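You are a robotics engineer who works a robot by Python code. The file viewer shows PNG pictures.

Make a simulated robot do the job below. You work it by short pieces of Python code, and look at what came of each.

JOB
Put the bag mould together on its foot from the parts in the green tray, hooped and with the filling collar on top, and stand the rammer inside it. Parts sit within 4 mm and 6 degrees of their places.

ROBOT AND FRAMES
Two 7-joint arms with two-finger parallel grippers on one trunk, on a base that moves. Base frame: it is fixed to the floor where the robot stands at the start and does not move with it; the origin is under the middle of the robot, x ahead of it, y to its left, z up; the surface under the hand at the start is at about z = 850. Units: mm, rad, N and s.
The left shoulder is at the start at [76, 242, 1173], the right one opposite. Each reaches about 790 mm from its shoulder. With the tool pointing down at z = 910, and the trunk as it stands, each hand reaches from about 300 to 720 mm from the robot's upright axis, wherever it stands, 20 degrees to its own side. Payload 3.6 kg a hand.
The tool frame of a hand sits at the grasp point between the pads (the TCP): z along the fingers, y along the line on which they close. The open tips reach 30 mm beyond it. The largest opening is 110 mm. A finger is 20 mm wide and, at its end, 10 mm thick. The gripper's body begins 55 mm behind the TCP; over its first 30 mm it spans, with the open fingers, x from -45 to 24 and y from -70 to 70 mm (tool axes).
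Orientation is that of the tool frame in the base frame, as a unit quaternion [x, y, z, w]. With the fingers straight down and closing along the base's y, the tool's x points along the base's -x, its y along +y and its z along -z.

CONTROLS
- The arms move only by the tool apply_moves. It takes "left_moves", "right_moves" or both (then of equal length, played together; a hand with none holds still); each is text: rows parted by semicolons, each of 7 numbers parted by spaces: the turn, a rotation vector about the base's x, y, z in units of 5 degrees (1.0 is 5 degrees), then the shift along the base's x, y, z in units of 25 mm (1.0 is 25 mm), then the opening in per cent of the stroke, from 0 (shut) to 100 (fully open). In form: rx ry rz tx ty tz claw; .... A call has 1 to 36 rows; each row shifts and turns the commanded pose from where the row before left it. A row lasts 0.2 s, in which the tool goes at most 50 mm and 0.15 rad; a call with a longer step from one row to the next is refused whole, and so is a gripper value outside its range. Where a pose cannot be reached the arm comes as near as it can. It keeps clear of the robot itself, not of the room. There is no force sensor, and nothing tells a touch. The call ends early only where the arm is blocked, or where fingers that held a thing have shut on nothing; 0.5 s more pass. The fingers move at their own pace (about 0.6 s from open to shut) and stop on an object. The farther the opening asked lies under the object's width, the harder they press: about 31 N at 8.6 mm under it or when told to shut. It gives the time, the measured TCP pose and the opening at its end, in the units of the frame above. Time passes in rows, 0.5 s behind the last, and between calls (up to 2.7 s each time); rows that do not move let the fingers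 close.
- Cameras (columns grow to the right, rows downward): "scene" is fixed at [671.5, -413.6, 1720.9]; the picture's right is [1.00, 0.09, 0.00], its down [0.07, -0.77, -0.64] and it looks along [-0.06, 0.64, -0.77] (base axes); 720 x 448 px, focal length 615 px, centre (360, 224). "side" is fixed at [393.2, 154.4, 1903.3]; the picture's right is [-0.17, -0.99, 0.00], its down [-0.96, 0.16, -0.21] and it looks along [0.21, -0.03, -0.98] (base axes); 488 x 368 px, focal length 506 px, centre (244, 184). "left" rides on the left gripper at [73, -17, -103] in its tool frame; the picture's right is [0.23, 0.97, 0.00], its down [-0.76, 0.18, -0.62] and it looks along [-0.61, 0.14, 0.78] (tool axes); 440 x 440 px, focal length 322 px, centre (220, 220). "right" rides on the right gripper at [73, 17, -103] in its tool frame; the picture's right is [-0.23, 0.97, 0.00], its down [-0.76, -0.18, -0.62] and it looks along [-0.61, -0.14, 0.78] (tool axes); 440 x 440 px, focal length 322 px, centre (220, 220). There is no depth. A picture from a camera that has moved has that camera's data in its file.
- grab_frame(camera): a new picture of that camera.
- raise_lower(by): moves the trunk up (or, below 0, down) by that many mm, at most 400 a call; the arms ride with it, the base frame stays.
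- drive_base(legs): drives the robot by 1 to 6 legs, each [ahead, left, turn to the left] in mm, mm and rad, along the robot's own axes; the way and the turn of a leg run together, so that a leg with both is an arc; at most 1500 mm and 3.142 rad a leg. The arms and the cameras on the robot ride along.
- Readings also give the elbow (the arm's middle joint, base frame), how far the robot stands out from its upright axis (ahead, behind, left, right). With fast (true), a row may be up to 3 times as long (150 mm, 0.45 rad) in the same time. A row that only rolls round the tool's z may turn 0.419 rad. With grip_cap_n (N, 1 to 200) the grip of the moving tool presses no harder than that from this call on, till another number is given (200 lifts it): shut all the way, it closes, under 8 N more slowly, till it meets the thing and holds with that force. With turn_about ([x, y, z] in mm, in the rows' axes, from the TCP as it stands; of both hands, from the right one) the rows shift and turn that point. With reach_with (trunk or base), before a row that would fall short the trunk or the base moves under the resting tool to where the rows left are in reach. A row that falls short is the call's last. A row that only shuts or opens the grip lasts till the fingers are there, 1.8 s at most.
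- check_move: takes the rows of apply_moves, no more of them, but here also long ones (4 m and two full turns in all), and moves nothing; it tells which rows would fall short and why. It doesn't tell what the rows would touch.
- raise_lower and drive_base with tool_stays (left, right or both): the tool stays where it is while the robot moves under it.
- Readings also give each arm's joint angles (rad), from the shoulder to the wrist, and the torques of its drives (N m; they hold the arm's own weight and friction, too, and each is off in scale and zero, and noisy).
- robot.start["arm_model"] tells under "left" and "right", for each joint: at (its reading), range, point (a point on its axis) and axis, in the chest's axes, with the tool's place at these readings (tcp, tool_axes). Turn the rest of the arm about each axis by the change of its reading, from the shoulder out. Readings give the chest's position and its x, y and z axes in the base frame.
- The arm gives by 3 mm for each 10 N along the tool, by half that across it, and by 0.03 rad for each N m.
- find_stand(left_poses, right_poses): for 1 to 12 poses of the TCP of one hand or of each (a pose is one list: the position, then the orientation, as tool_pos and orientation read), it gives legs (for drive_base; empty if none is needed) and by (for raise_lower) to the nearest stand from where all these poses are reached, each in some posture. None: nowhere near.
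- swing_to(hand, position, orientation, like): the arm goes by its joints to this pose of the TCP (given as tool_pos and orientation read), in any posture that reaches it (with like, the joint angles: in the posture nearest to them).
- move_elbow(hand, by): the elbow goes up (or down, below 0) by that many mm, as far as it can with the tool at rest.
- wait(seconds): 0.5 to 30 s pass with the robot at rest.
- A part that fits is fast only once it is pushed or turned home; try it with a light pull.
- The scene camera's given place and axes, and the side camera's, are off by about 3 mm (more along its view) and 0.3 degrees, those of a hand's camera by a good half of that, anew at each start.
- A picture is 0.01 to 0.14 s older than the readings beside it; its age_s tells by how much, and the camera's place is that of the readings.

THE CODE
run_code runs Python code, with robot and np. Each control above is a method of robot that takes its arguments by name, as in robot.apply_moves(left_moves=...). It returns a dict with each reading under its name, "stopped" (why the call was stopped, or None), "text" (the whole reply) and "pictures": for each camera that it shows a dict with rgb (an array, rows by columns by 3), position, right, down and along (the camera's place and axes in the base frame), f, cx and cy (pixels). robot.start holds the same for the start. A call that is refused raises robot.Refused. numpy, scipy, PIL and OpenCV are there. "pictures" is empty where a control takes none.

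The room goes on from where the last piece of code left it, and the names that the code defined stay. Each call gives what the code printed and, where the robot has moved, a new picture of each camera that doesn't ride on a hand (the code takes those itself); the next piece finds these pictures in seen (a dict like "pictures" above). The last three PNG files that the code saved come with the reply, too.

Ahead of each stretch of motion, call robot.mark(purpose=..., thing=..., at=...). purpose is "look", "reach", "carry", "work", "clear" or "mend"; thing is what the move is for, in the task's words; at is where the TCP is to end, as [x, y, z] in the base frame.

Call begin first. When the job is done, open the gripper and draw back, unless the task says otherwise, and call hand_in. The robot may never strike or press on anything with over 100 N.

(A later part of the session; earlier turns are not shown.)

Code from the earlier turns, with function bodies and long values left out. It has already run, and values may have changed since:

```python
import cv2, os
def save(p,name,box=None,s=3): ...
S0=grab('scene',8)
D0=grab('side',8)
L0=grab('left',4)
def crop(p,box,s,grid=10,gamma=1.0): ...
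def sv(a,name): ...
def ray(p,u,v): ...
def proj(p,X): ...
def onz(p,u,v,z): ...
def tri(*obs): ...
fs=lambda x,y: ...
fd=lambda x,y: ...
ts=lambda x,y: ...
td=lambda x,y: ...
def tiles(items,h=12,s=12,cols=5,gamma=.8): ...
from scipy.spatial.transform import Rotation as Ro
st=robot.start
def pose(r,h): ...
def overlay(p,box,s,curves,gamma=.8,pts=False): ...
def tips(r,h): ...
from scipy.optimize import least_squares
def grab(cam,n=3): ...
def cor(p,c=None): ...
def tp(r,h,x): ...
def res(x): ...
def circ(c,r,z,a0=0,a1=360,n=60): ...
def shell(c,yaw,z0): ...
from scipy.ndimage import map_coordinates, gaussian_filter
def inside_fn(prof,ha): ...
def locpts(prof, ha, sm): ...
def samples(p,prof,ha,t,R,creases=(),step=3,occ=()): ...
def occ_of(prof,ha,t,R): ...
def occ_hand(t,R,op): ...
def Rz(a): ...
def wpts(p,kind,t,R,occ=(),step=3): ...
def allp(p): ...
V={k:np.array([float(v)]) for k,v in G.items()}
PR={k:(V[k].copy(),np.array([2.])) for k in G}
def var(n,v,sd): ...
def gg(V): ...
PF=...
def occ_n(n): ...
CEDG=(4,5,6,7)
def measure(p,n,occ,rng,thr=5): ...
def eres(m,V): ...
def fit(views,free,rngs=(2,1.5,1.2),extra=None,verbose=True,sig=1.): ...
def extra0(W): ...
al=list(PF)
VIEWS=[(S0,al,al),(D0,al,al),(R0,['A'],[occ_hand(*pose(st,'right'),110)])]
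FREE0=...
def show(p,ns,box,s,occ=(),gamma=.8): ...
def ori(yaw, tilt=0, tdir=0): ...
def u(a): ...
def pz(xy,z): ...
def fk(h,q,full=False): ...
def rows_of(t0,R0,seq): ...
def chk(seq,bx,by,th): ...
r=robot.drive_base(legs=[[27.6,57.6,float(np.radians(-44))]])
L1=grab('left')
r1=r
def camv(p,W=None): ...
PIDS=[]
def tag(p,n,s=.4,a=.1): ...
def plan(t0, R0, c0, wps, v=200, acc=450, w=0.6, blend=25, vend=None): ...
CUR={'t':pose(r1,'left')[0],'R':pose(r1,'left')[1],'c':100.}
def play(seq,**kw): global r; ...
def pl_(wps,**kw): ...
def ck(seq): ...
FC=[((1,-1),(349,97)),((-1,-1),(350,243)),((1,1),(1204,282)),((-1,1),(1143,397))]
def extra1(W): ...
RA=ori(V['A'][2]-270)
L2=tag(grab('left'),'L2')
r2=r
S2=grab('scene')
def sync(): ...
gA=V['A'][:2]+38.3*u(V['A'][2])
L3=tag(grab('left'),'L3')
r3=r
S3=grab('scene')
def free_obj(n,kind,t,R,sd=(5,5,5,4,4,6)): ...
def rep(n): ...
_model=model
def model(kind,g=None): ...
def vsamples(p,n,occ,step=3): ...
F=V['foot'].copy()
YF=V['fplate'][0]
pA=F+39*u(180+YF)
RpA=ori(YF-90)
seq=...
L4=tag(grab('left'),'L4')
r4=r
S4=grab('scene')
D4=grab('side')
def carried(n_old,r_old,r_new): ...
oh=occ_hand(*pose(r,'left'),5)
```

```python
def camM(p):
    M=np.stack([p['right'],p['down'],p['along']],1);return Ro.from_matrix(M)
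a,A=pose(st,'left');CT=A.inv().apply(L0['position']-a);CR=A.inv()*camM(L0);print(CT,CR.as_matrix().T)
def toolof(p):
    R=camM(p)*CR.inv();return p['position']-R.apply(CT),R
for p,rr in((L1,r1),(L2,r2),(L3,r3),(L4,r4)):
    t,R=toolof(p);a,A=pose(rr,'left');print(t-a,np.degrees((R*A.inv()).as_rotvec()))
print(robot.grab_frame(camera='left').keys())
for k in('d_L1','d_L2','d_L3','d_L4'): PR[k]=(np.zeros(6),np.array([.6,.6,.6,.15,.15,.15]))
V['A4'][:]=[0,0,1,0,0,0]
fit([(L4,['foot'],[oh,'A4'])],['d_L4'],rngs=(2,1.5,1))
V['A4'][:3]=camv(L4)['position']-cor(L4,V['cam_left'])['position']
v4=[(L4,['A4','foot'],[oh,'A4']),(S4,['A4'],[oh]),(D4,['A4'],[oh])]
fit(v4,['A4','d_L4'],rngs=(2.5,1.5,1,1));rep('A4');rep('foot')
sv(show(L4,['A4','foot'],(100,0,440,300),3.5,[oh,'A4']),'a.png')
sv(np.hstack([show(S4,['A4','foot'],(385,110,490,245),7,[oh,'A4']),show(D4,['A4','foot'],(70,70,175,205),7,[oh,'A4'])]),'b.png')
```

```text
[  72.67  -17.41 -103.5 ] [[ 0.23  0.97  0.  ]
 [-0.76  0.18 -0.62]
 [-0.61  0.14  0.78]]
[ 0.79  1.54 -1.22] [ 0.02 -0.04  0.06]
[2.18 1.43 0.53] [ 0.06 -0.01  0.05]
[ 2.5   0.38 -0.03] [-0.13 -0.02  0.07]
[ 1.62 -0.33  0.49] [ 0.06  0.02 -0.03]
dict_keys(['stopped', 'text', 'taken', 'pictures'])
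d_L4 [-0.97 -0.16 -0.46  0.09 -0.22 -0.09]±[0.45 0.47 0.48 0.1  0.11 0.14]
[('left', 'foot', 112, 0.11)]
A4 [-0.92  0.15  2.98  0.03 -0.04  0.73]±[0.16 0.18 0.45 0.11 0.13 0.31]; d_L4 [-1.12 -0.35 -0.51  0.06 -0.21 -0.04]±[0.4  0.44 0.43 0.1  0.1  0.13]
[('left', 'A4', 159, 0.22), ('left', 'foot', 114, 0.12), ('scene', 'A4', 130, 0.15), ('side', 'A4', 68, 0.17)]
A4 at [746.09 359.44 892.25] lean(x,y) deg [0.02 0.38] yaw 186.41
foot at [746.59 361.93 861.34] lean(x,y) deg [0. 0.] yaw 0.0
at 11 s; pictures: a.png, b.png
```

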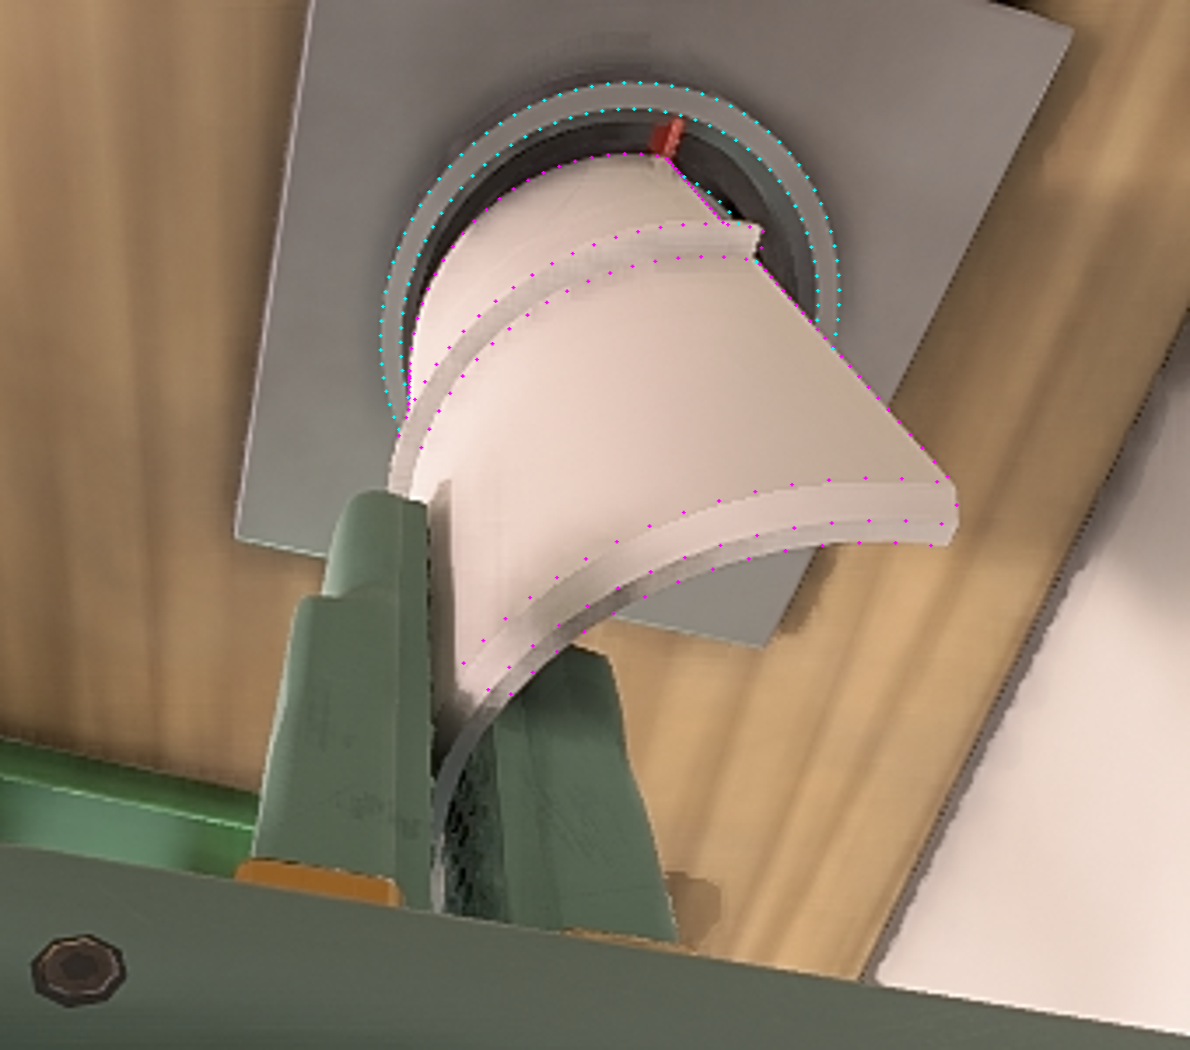

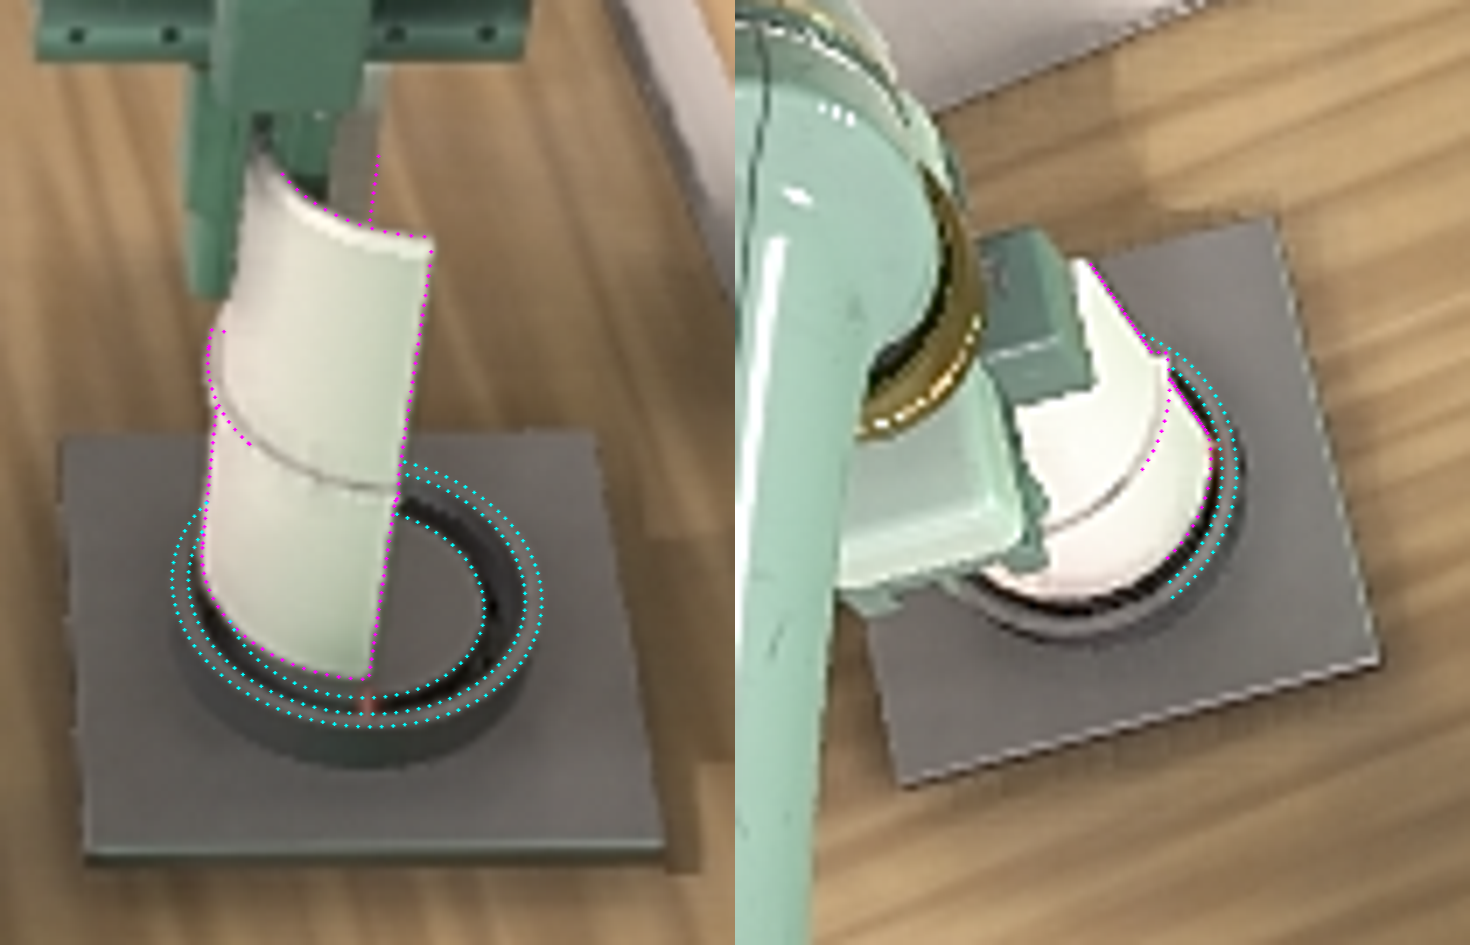

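```python
def tag(p,n,s=.9,a=.08):
    p['id']='d_'+n;var(p['id'],np.zeros(6),np.array([s,s,s,a,a,a]));PIDS.append(p['id']);return p
for k in('d_L1','d_L2','d_L3','d_L4'): PR[k]=(np.zeros(6),np.array([.9,.9,.9,.08,.08,.08]))
CT=np.mean([pose(rr,'left')[1].inv().apply(p['position']-pose(rr,'left')[0]) for p,rr in((L0,st),(L1,r1),(L2,r2),(L3,r3),(L4,r4))],0);print(CT)
NOM=dict(L0);NOM.pop('id');NOM['position']=np.array([73.,-17,-103]);NOM['right'],NOM['down'],NOM['along']=CR.as_matrix().T
def extra1(W):
    e=[extra0(W)];q=cor(NOM,W['cam_left'])
    for (sx,sy),(x,y) in FC: e.append((proj(q,[sx*W['pad'][0],sy*W['pad'][2],W['pad'][1]])[0]-[x/3.5,90+y/3.5])/1.)
    for (sx,sy),(x,y) in(((1,1),(1075,32)),((1,-1),(765,648)),((-1,-1),(235,539))):
        X=np.r_[W['foot'],W['zf']]+Rz(W['fplate'][0]).apply([sx*W['fplate'][1],sy*W['fplate'][1],0])
        e.append((proj(camv(L4,W),X)[0]-[100+x/3.5,y/3.5])/.6)
    e.append((proj(camv(L4,W),W['p_k1'])[0]-[100+674/3.5,138/3.5])/.7)
    return np.concatenate(e)
VIEWS+=v4
fit(VIEWS,FREE0+PIDS+['pad','A4'],extra=extra1,rngs=(1.2,1.));rep('A4');rep('foot')
k=V['p_k1']-V['p_k2'];print(np.degrees(np.arctan2(k[1],k[0])));k=V['p_k1'][:2]-V['foot'];print(np.degrees(np.arctan2(k[1],k[0])))
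sv(show(L4,['A4','foot'],(190,10,390,210),6,[oh,'A4']),'a.png')
```

```text
[  72.91  -15.84 -103.45]
cam_scene [-0.17  0.86 -2.51 -0.1   0.19  0.12]±[1.04 1.15 1.29 0.07 0.06 0.06]; cam_side [ 0.73  1.05  0.61 -0.04 -0.01  0.01]±[1.24 1.4  1.32 0.08 0.07 0.08]; cam_left [-1.32  1.39  1.71  0.07 -0.1   0.21]±[0.29 0.5  0.7  0.07 0.07 0.08]; cam_right [ 1.35 -0.22  2.24 -0.02  0.   -0.06]±[1.24 1.21 1.58 0.14 0.15 0.16]; zt [855.52]±[0.84]; zf [860.69]±[0.97]; A [581.53 -40.82 187.13]±[0.47 0.49 0.17]; B [800.71 -66.79  92.81]±[0.66 0.64 0.28]; foot [747.75 362.05]±[0.66 0.67]; hoop [762.99 134.06]±[0.61 0.59]; collar [585.68 105.42]±[0.44 0.46]; rammer [653.87 -46.93]±[0.52 0.52]; fplate [ 5.37 74.17]±[0.14 0.2 ]; p_h1 [391.5  465.31 865.97]±[0.81 1.06 1.39]; p_h2 [586.35 514.27 865.96]±[0.83 1.06 1.38]; p_h3 [537.43 709.1  865.96]±[1.06 1.75 1.4 ]; p_k1 [744.21 401.88 875.25]±[0.78 0.78 1.28]; p_k2 [750.67 322.81 878.12]±[0.84 1.08 1.68]; ri [36.87]±[0.14]; ro [41.04]±[0.11]; H [148.14]±[0.51]; ha [87.36]±[0.23]; zb [72.86]±[0.5]; rb [44.37]±[0.15]; ch [2.74]±[0.3]; f_ro [48.77]±[0.13]; f_ri [44.46]±[0.13]; f_h [18.44]±[0.47]; f_rd [34.26]±[0.2]; f_hd [13.34]±[0.59]; h_ri [42.04]±[0.23]; h_ro [46.69]±[0.19]; h_h [21.02]±[0.66]; c_ro [70.13]±[0.15]; c_h [76.04]±[0.46]; c_lip [9.92]±[0.38]; c_rt [36.38]±[0.15]; c_zt [19.93]±[0.66]; c_t [2.95]±[0.08]; r_r [33.92]±[0.11]; r_h [43.86]±[0.56]; r_h2 [57.]±[2.]; r_rs [14.01]±[0.07]; r_k0 [238.21]±[1.74]; r_rk [19.93]±[0.33]; r_k1 [255.3]±[1.21]; r_H [272.86]±[1.66]; r_rt [13.77]±[0.86]; d_L0 [ 0.17  0.09  0.22 -0.01  0.01  0.04]±[1.11 1.11 1.14 0.12 0.11 0.11]; d_R0 [ 1.19 -0.19  0.81 -0.01  0.   -0.04]±[1.21 1.18 1.33 0.13 0.13 0.14]; d_L1 [-0.14 -0.   -0.46 -0.02 -0.01  0.07]±[0.5  0.57 0.57 0.06 0.06 0.06]; d_L2 [-0.39 -0.22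  0.5   0.05 -0.01 -0.01]±[0.46 0.53 0.59 0.06 0.06 0.07]; d_L3 [-0.  0.  0.  0. -0. -0.]±[0.9  0.9  0.9  0.08 0.08 0.08]; d_L4 [-1.3  -0.55 -0.87  0.01 -0.03 -0.02]±[0.62 0.66 0.64 0.07 0.07 0.07]; pad [ 9.88 29.97 55.71]±[0.25 0.8  0.33]; A4 [ 0.04  0.29  2.55  0.05 -0.03  0.74]±[0.66 0.68 0.96 0.11 0.13 0.32]
[('scene', 'A', 228, 0.15), ('scene', 'B', 228, 0.11), ('scene', 'foot', 261, 0.1), ('scene', 'hoop', 191, 0.27), ('scene', 'collar', 325, 0.1), ('scene', 'rammer', 250, 0.18), ('side', 'A', 229, 0.1), ('side', 'B', 229, 0.11), ('side', 'foot', 266, 0.1), ('side', 'hoop', 206, 0.27), ('side', 'collar', 403, 0.1), ('side', 'rammer', 254, 0.13), ('right', 'A', 168, 0.14), ('left', 'A', 229, 0.11), ('left', 'B', 116, 0.18), ('left', 'hoop', 156, 0.33), ('left', 'collar', 319, 0.12), ('left', 'rammer', 193, 0.2), ('left', 'A', 221, 0.19), ('left', 'rammer', 110, 0.11), ('left', 'A4', 163, 0.15), ('left', 'foot', 115, 0.11), ('scene', 'A4', 132, 0.12), ('side', 'A4', 70, 0.1)]
A4 at [747.05 359.58 891.82] lean(x,y) deg [0.03 0.36] yaw 186.43
foot at [747.75 362.05 860.69] lean(x,y) deg [0. 0.] yaw 0.0
94.66731059185561
95.0723774797403
at 11 s; pictures: a.png
```

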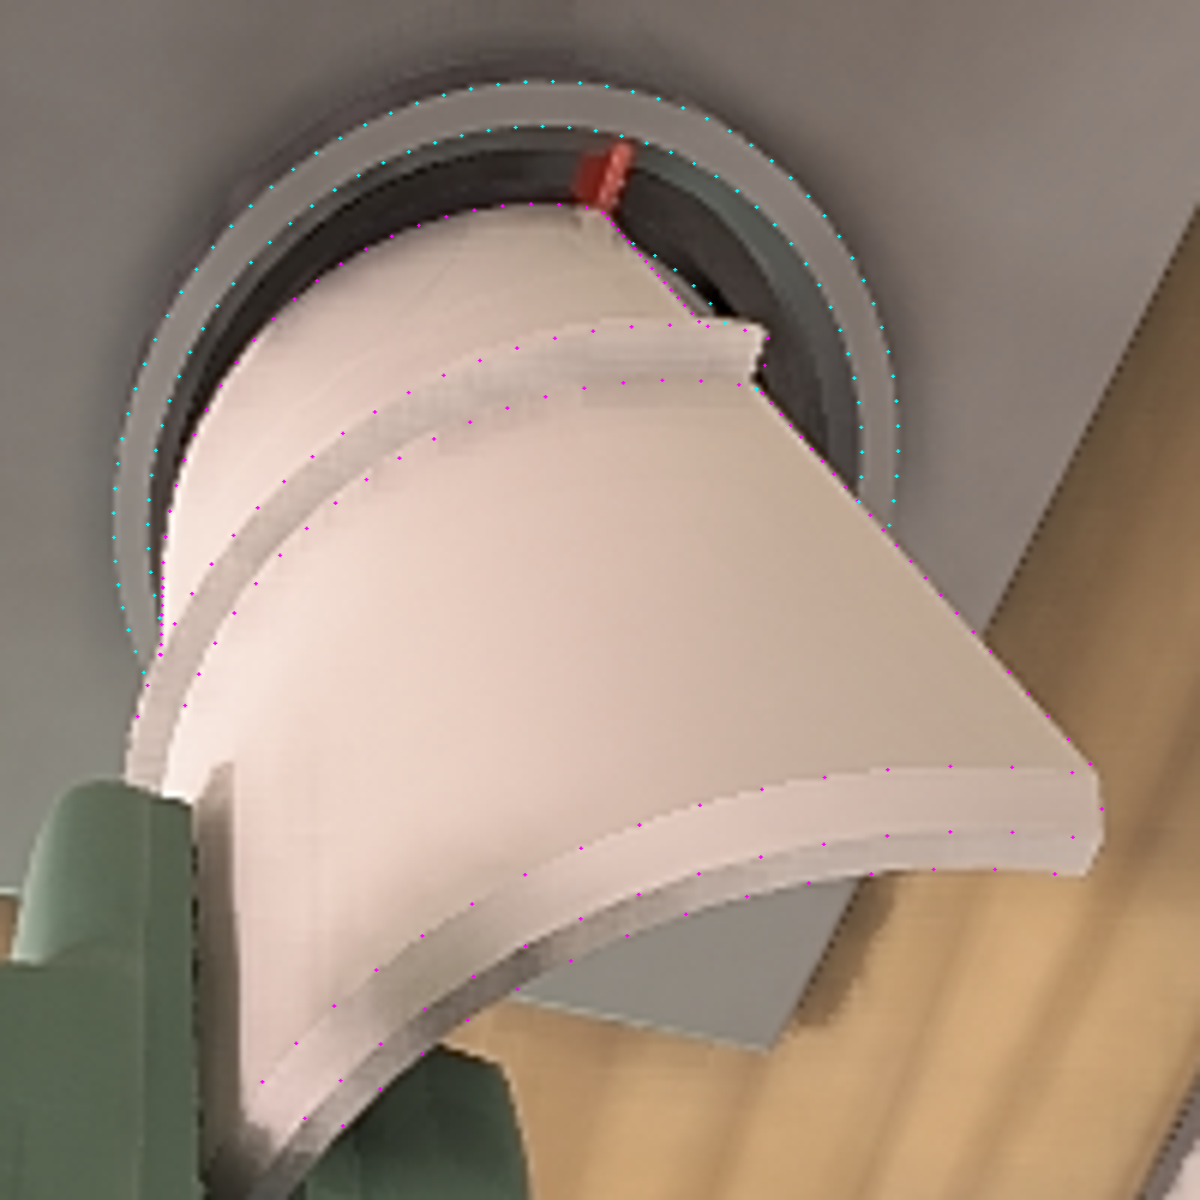

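```python
def toplace(n,tgt,Rt):
    t,R=PF[n][1](V);Q=Rt*R.inv()
    return np.array(tgt)+Q.apply(CUR['t']-t),Q*CUR['R']
F=V['foot'].copy();YF=V['fplate'][0];ZF=V['zf'][0]
t,R=toplace('A4',pz(F-.2*u(YF),ZF),Rz(180+YF));print(t,CUR['t'])
robot.mark(purpose='carry',thing='first half of the bag mould',at=t.tolist())
play(pl_([(t+[0,0,23],R,0),(t,R,0)],v=30,blend=3))
L5=tag(grab('left'),'L5');r5=r;S5=grab('scene');D5=grab('side')
free_obj('A5','shell',pz(F,ZF),Rz(180+YF))
oh=occ_hand(*pose(r,'left'),5)
v5=[(L5,['A5','foot'],[oh,'A5','foot']),(S5,['A5'],[oh,'foot']),(D5,['A5'],[oh,'foot'])]
fit(v5,['A5','d_L5'],rngs=(2.5,1.5,1,1));rep('A5');rep('foot')
sv(show(L5,['A5','foot'],(100,0,440,300),3.5,[oh,'A5','foot']),'a.png')
sv(np.hstack([show(S5,['A5','foot'],(385,110,490,245),7,[oh,'A5','foot']),show(D5,['A5','foot'],(70,70,175,205),7,[oh,'A5','foot'])]),'b.png')
```

```text
[708.15 360.59 991.84] [ 707.76  358.23 1023.  ]
6 rows; stopped: None | tcp [709.1 360.7 995.7] err [0.95 0.11 3.86] [-0.19 -0.12 -0.08] open 4.6 t 12.2
  q [-0.609, 1.203, 1.166, 1.484, 2.19, -2.429, -0.253] tau [0.87, 9.38, 4.83, 1.61, 0.11, 0.13, -0.05] elbow [436.6, 419.5, 1102.6] chest [87.5, 1.4, 1175.7]
A5 [-0.52  1.13  2.69  0.36  0.08 -0.  ]±[0.25 0.24 0.57 0.13 0.16 0.32]; d_L5 [-0.59  0.05  1.16 -0.01 -0.    0.01]±[0.31 0.37 0.4  0.07 0.07 0.08]
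[('left', 'A5', 135, 0.3), ('left', 'foot', 117, 0.1), ('scene', 'A5', 106, 0.2), ('side', 'A5', 61, 0.2)]
A5 at [747.23 363.18 863.38] lean(x,y) deg [ 0.08 -0.36] yaw 185.36
foot at [747.75 362.05 860.69] lean(x,y) deg [0. 0.] yaw 0.0
at 12 s; pictures: scene, side, a.png, b.png
```

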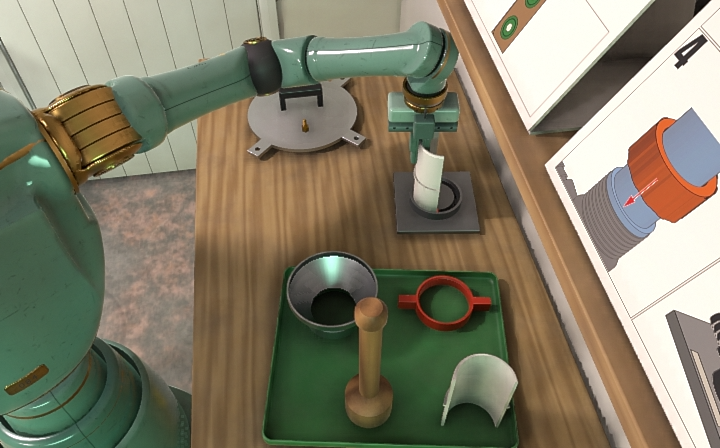

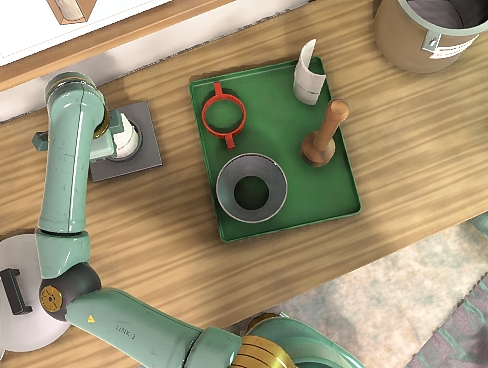

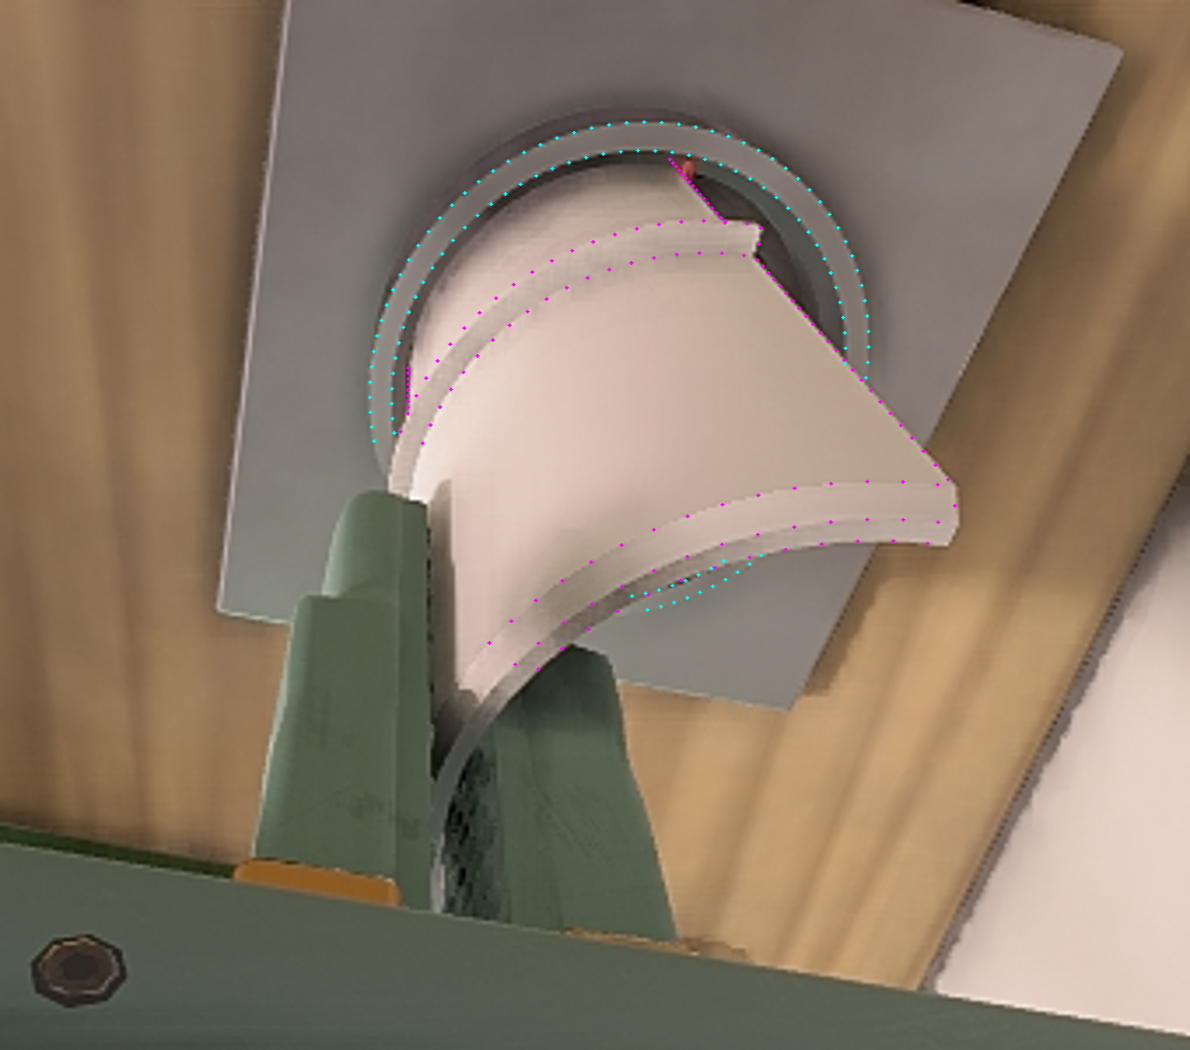

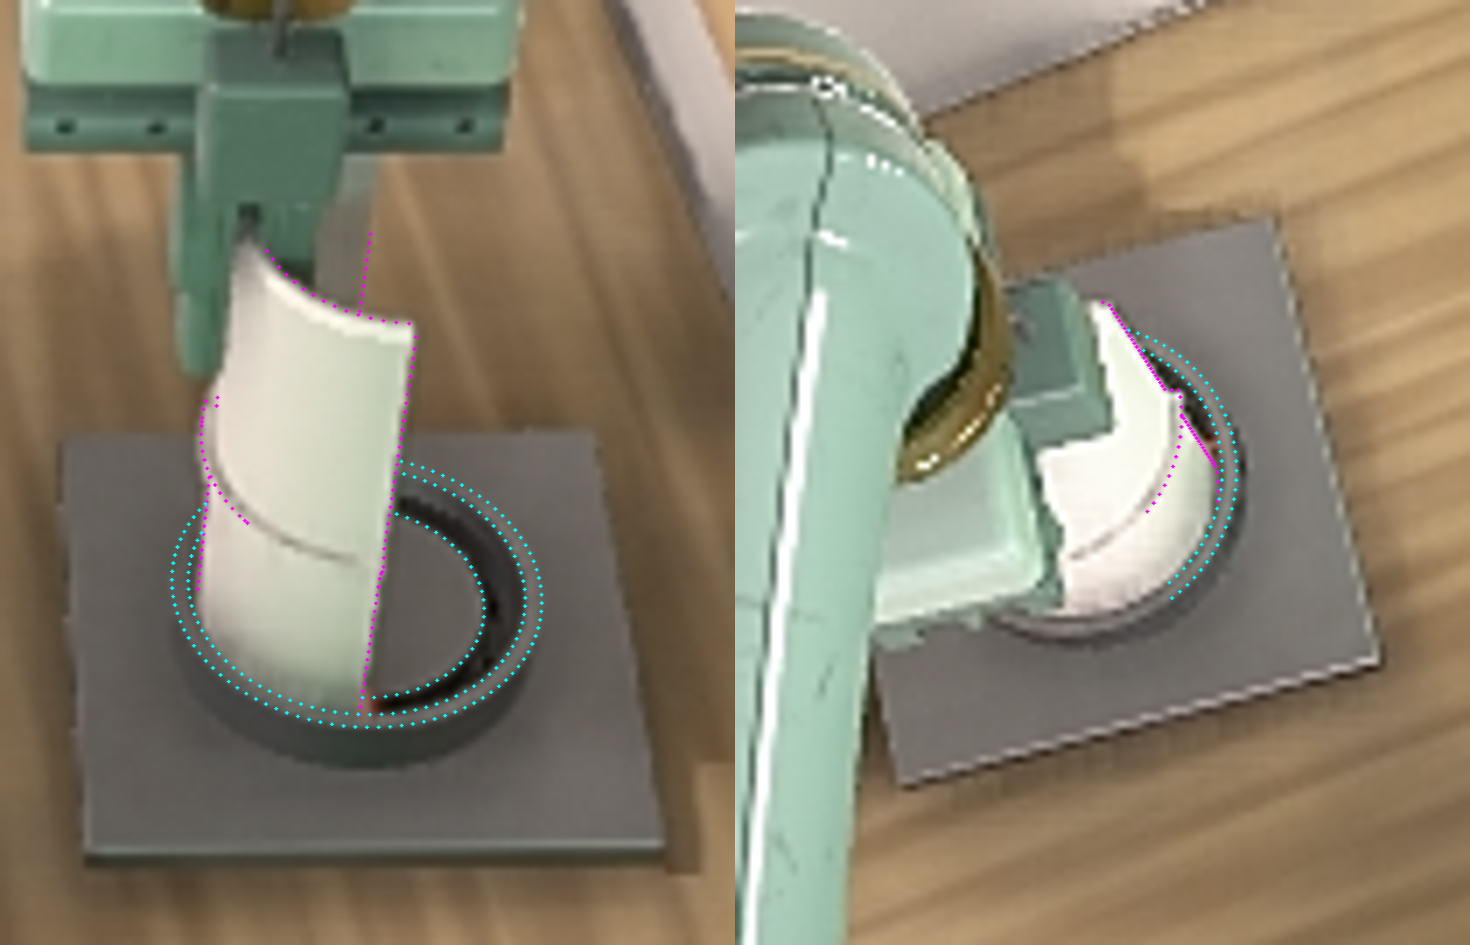

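```python
t,R=CUR['t'].copy(),CUR['R']
robot.mark(purpose='clear',thing='first half of the bag mould',at=(t+[0,0,3]).tolist())
play([(t+[0,0,2],R,10),(t+[0,0,3],R,22)])
gB=V['B'][:2]+38.5*u(V['B'][2]);RB=ori(V['B'][2]-90)
robot.mark(purpose='reach',thing='second half of the bag mould',at=pz(gB,1052).tolist())
seq=pl_([(pz(t,1055),R,22),(pz(t,1085),R,22),(pz(gB,1085),RB,22),(pz(gB,1052),RB,22)],blend=[0,30,30],v=220,w=.9)
play(seq)
L6=tag(grab('left'),'L6');r6=r;S6=grab('scene');D6=grab('side')
oh=occ_hand(*pose(r,'left'),24)
free_obj('A6','shell',pz(F,862),Rz(180+YF))
v6=[(S6,['A6'],['foot']),(D6,['A6'],['foot']),(L6,['B'],[oh,'rammer'])]
fit(v6,['A6','d_L6'],rngs=(2,1.5,1));rep('A6')
sv(show(L6,['B','rammer'],(0,0,440,300),3,[oh]),'a.png')
sv(np.hstack([show(S6,['A6','foot'],(385,110,490,245),7,['A6','foot']),show(D6,['A6','foot'],(70,70,175,205),7,['A6','foot'])]),'b.png')
```

```text
2 rows; stopped: None | tcp [708.6 360.8 995.7] err [0.45 0.21 0.86] [-0.19 -0.12 -0.08] open 24.6 t 13.0
  q [-0.614, 1.199, 1.173, 1.491, 2.194, -2.435, -0.246] tau [2.23, 10.95, 7.37, 2.6, 0.04, 0.0, 0.06] elbow [436.7, 416.9, 1100.8] chest [88.4, 1.6, 1175.5]
Traceback (most recent call last):
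  File "code19", line 8, in <module>
    play(seq)
    ~~~~^^^^^
  File "code12", line 40, in play
    r=robot.apply_moves(left_moves=rows_of(CUR['t'],CUR['R'],seq),**kw)
Refused: row 5 steps farther than a row can; nothing moved
at 13 s; pictures: scene, side
```

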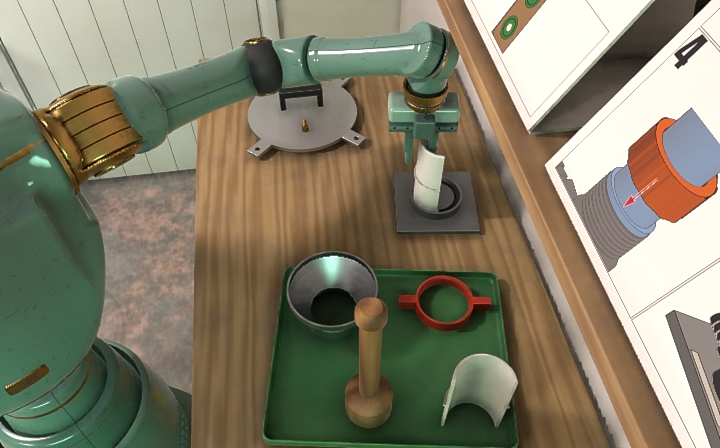

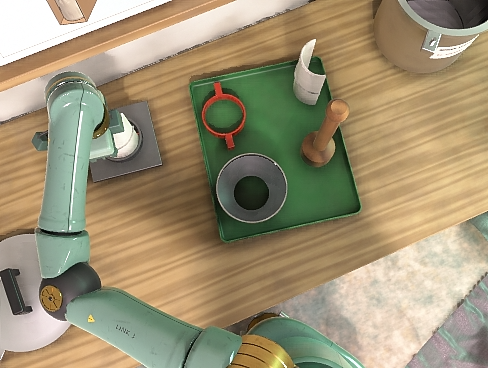

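```python
seq=pl_([(pz(t,1085),R,22),(pz(gB,1085),RB,22),(pz(gB,1052),RB,22)],blend=[30,30],v=220,w=.72)
play(seq)
L6=tag(grab('left'),'L6');r6=r;S6=grab('scene');D6=grab('side')
oh=occ_hand(*pose(r,'left'),24)
free_obj('A6','shell',pz(F,862),Rz(180+YF))
v6=[(S6,['A6'],['foot']),(D6,['A6'],['foot']),(L6,['B'],[oh,'rammer'])]
fit(v6,['A6','d_L6'],rngs=(2,1.5,1));rep('A6')
sv(show(L6,['B','rammer'],(0,0,440,300),3,[oh]),'a.png')
sv(np.hstack([show(S6,['A6','foot'],(385,110,490,245),7,['A6','foot']),show(D6,['A6','foot'],(70,70,175,205),7,['A6','foot'])]),'b.png')
```

```text
17 rows; stopped: None | tcp [ 799.4  -28.2 1050.8] err [ 0.57  0.13 -1.2 ] [ 0.11  0.   -0.06] open 24.6 t 16.8
  q [-1.077, 2.351, 1.094, 0.866, 2.501, -1.885, 1.428] tau [16.75, 1.8, 5.57, -1.62, -0.11, 0.15, 0.05] elbow [574.9, 154.0, 1239.7] chest [88.3, 1.4, 1175.9]
A6 [ 0.12  0.82  2.35 -0.01  0.01  0.08]±[0.58 0.57 0.7  0.29 0.3  0.64]; d_L6 [ 1.57 -0.83  0.11  0.03 -0.01  0.01]±[0.19 0.28 0.43 0.05 0.06 0.07]
[('scene', 'A6', 60, 0.22), ('side', 'A6', 193, 0.1), ('left', 'B', 237, 0.12)]
A6 at [747.86 362.87 864.35] lean(x,y) deg [0.01 0.01] yaw 185.45
at 17 s; pictures: scene, side, a.png, b.png
```

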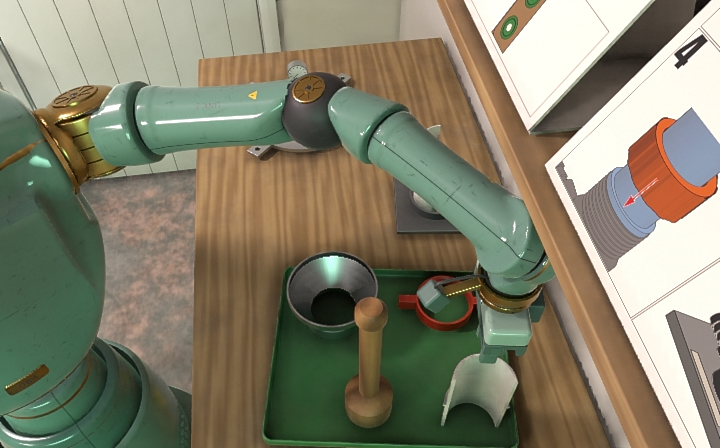

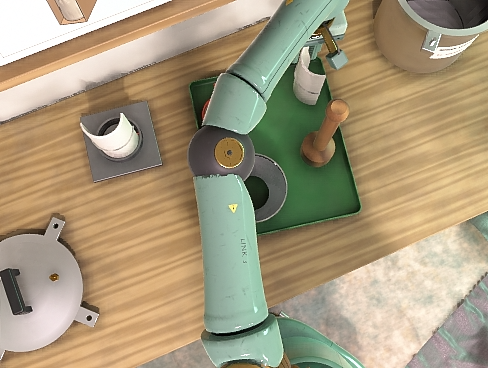

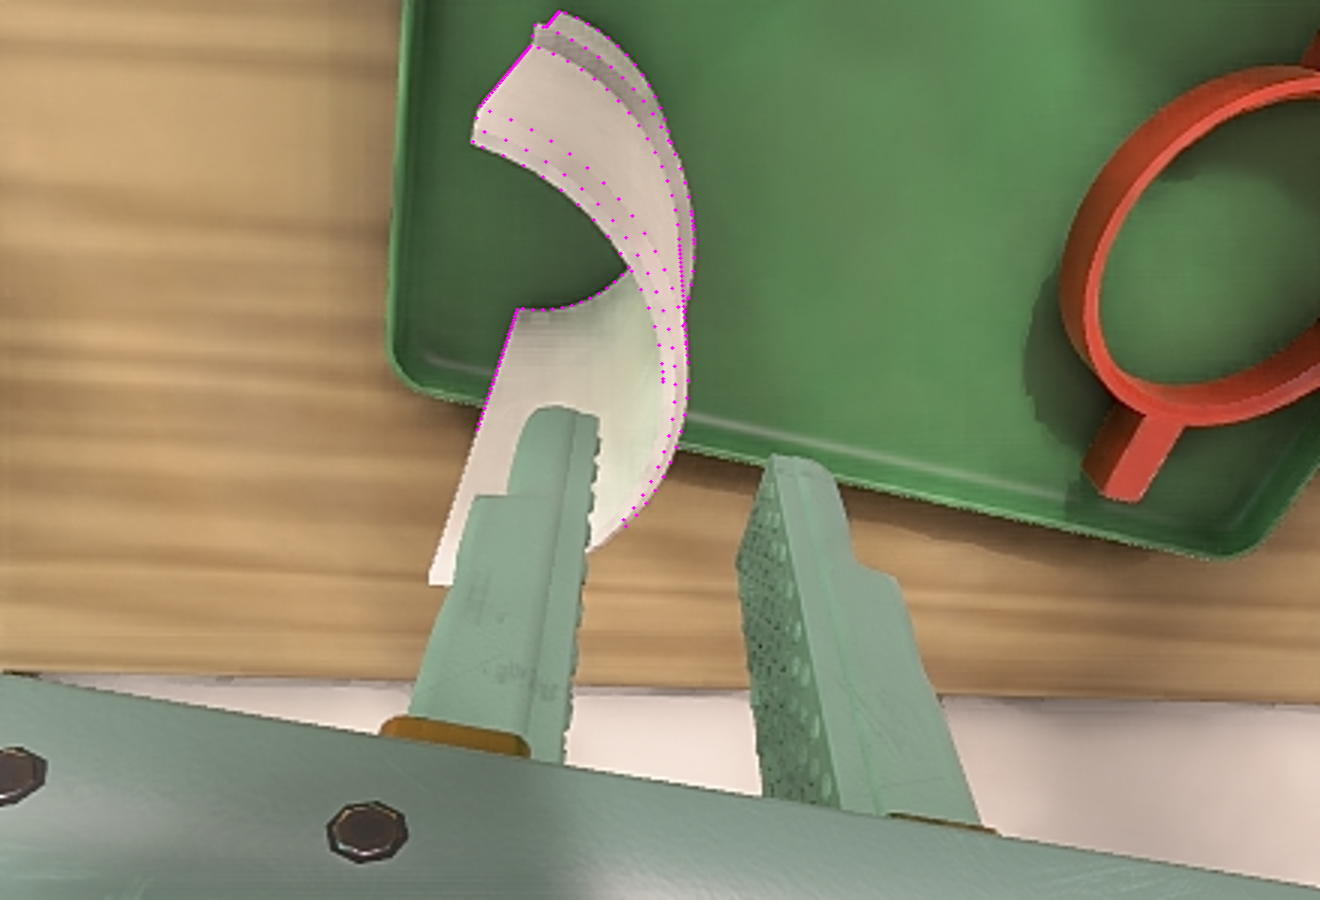

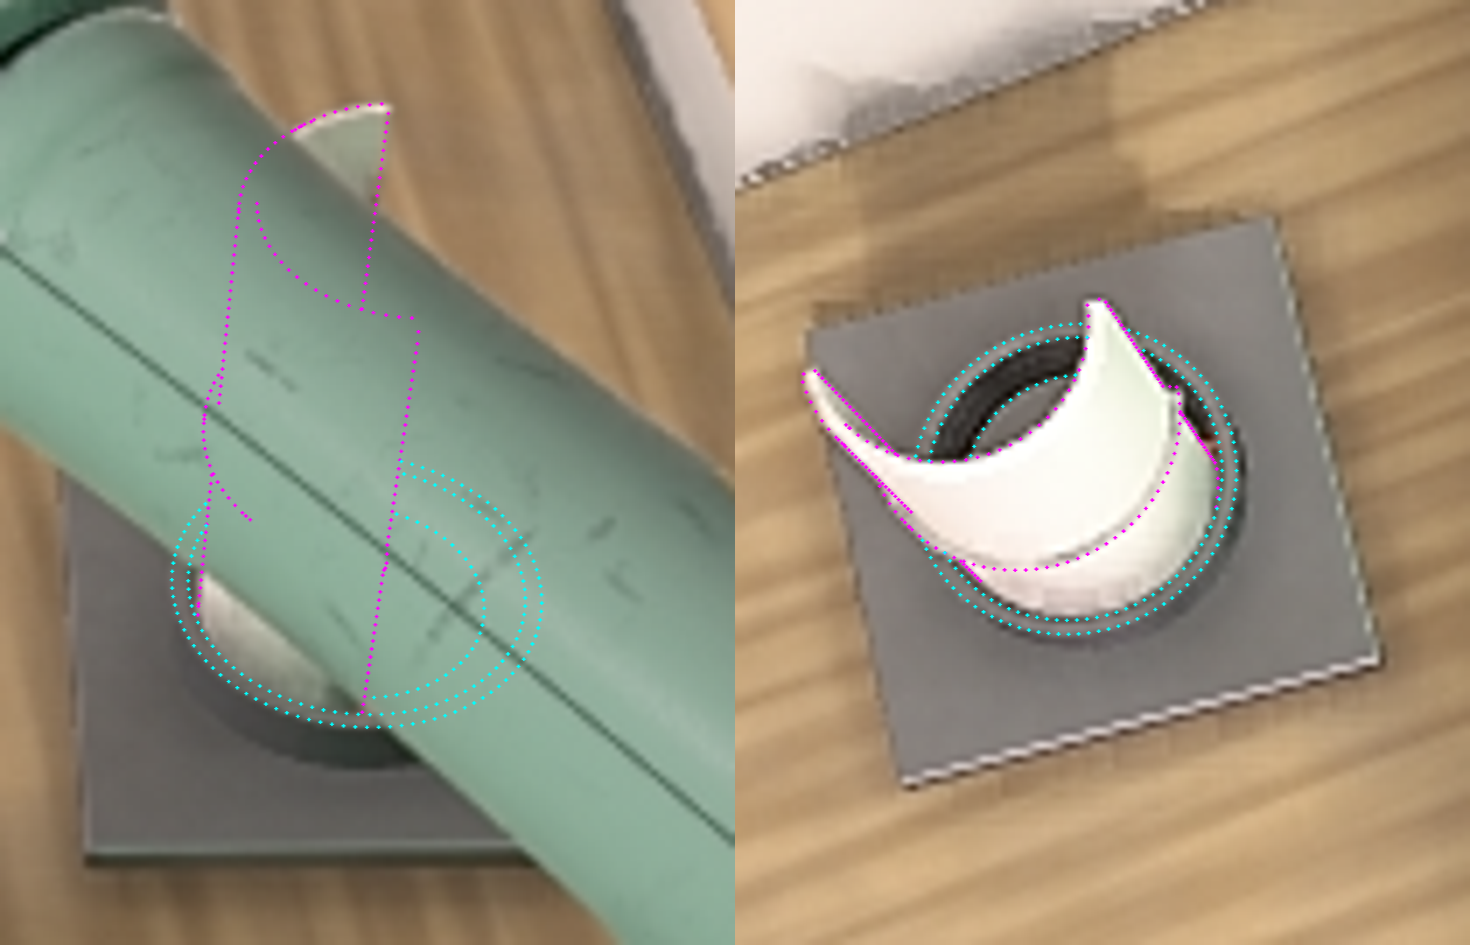

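```python
def truetool(p):
    q=cor(p,V[p['id']]);R=camM(q)*CR.inv();return q['position']-R.apply([73,-17,-103]),R
print(truetool(L6)[0],CUR['t'],pose(r6,'left')[0])
for p,rr in((L2,r2),(L4,r4),(L5,r5)): print(truetool(p)[0]-pose(rr,'left')[0])
nW=u(13.6);tW=u(103.6)
def wl(d,z): return np.array([pz(nW*d+tW*s,z) for s in np.linspace(-350,800,30)])
print(np.array([894,362])@nW)
cur=[wl(955,850),wl(955,1000),wl(955,1100),wl(955,1200),wl(955,1300)]
sv(overlay(camv(S0),(400,0,720,448),3,cur),'a.png');sv(overlay(camv(D0),(0,0,350,150),4,cur),'b.png')
```

```text
[ 799.87  -27.7  1052.21] [ 798.83  -28.33 1052.  ] [ 799.4  -28.2 1050.8]
[1.43 0.86 0.44]
[-0.37 -0.2   1.31]
[ 0.04 -1.2   0.9 ]
954.054579460358
at 17 s; pictures: a.png, b.png
```

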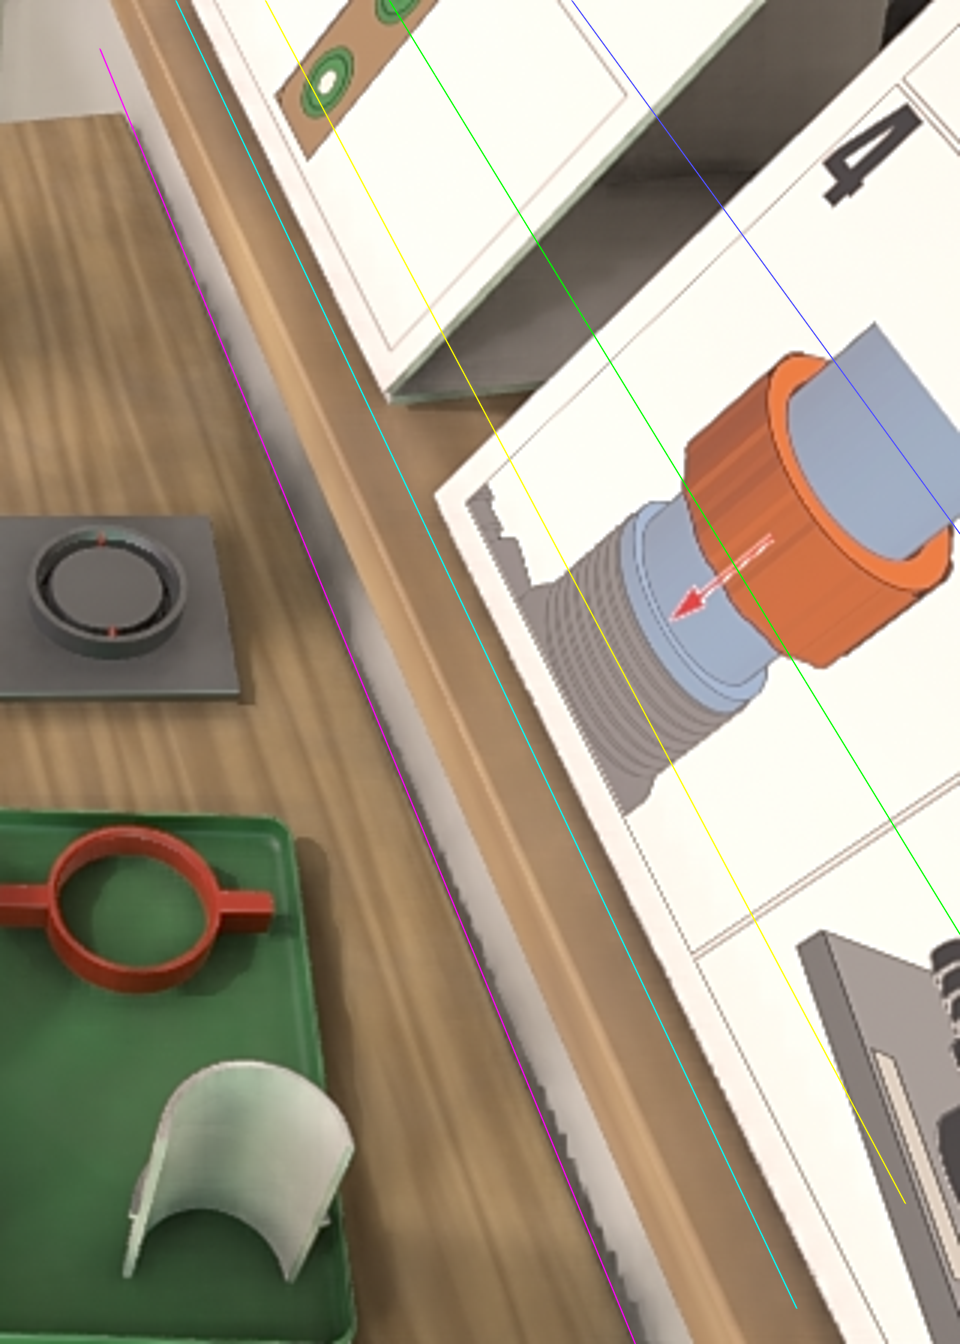

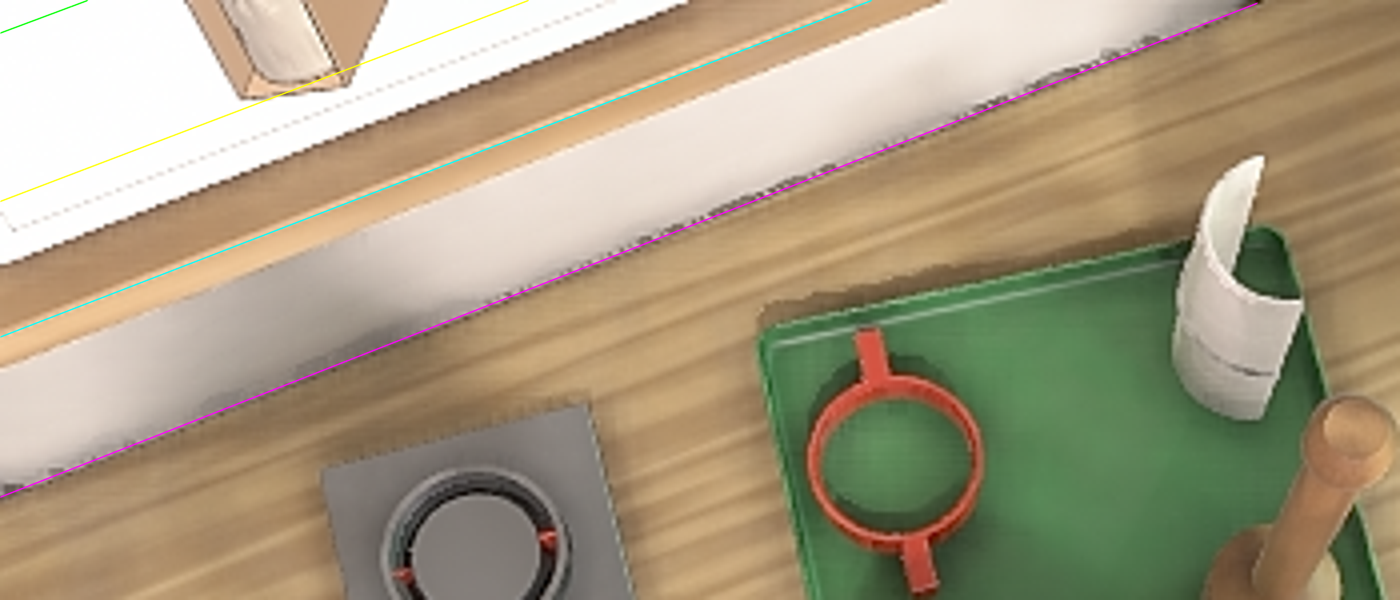

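```python
def line(obs):
    def f(x):
        e=[]
        for p,uv in obs:
            a,b=proj(camv(p),wl(*x)[[0,-1]]);d=(b-a)/np.linalg.norm(b-a);w=np.array(uv)-a;e.append(d[0]*w[1]-d[1]*w[0])
        return e
    s=least_squares(f,[955,1000]);return s.x,s.fun
sa=lambda x,y:(S0,(400+x/3,y/3));da=lambda x,y:(D0,(x/4,y/4))
print('sill low',line([sa(110,0),sa(692,1340),da(0,366),da(945,0)]))
print('sill top',line([sa(140,0),sa(748,1340),da(0,325),da(850,0)]))
print('board',line([sa(435,495),sa(842,1340),da(0,265),da(690,0)]))
print('board frame',line([sa(467,503),sa(885,1340),da(20,230),da(620,0)]))
print(tri((camv(S0),sa(467,503)[1]),(camv(D0),da(18,230)[1])))
print(nW@(F+39*u(YF)))
```

```text
sill low (array([ 733.2, 1358.1]), array([-0.29,  0.15,  0.02, -0.02]))
sill top (array([ 739.57, 1366.84]), array([-0.32,  0.17,  0.33, -0.35]))
board (array([ 760.04, 1362.94]), array([ 0.57, -0.41, -0.07,  0.07]))
board frame (array([ 767.08, 1364.64]), array([ 0.08, -0.06, -0.09,  0.09]))
(array([1061.38,  657.74,  690.32]), [array([ 6.25, -3.71]), array([3.69, 5.89])])
850.513099277614
at 17 s; pictures: none, as the robot has not moved
```

```python
sv(np.hstack([crop(S6,(470,190,600,340),6),crop(S4,(380,0,510,150),6)]),'a.png')
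sv(np.hstack([crop(D4,(0,30,130,150),6),crop(D6,(200,0,360,120),6)]),'b.png')
# sub-pixel edges of the shelf front
def prof_across(p,d0,z0,zs):
    q=camv(p);out=[]
    for z in zs:
        X=np.array([pz(nW*d0+tW*s,z) for s in np.linspace(-700,700,400)]);uv=proj(q,X);h,w=p['rgb'].shape[:2]
        k=(uv[:,0]>2)&(uv[:,0]<w-2)&(uv[:,1]>2)&(uv[:,1]<h-2)&((X-q['position'])@q['along']>50)
        I=np.stack([map_coordinates(p['rgb'][...,c],[uv[:,1]-.5,uv[:,0]-.5],order=1) for c in range(3)],-1);I[~k]=0;out.append(I)
    return np.array(out)
zs=np.arange(1440,1300,-.5)
a=np.vstack([prof_across(S0,735,0,zs),prof_across(D0,735,0,zs)]).astype(np.uint8)
a=cv2.resize(a,(1400,1120))
for o in(0,560):
    for z in range(1310,1440,10): y=int((1440-z)*4)+o;cv2.putText(a,str(z),(0,y+4),0,.45,(255,255,0),1);a[y,45:1400:6]=(255,0,255)
sv(a,'c.png')
```

```text
at 17 s; pictures: a.png, b.png, c.png
```

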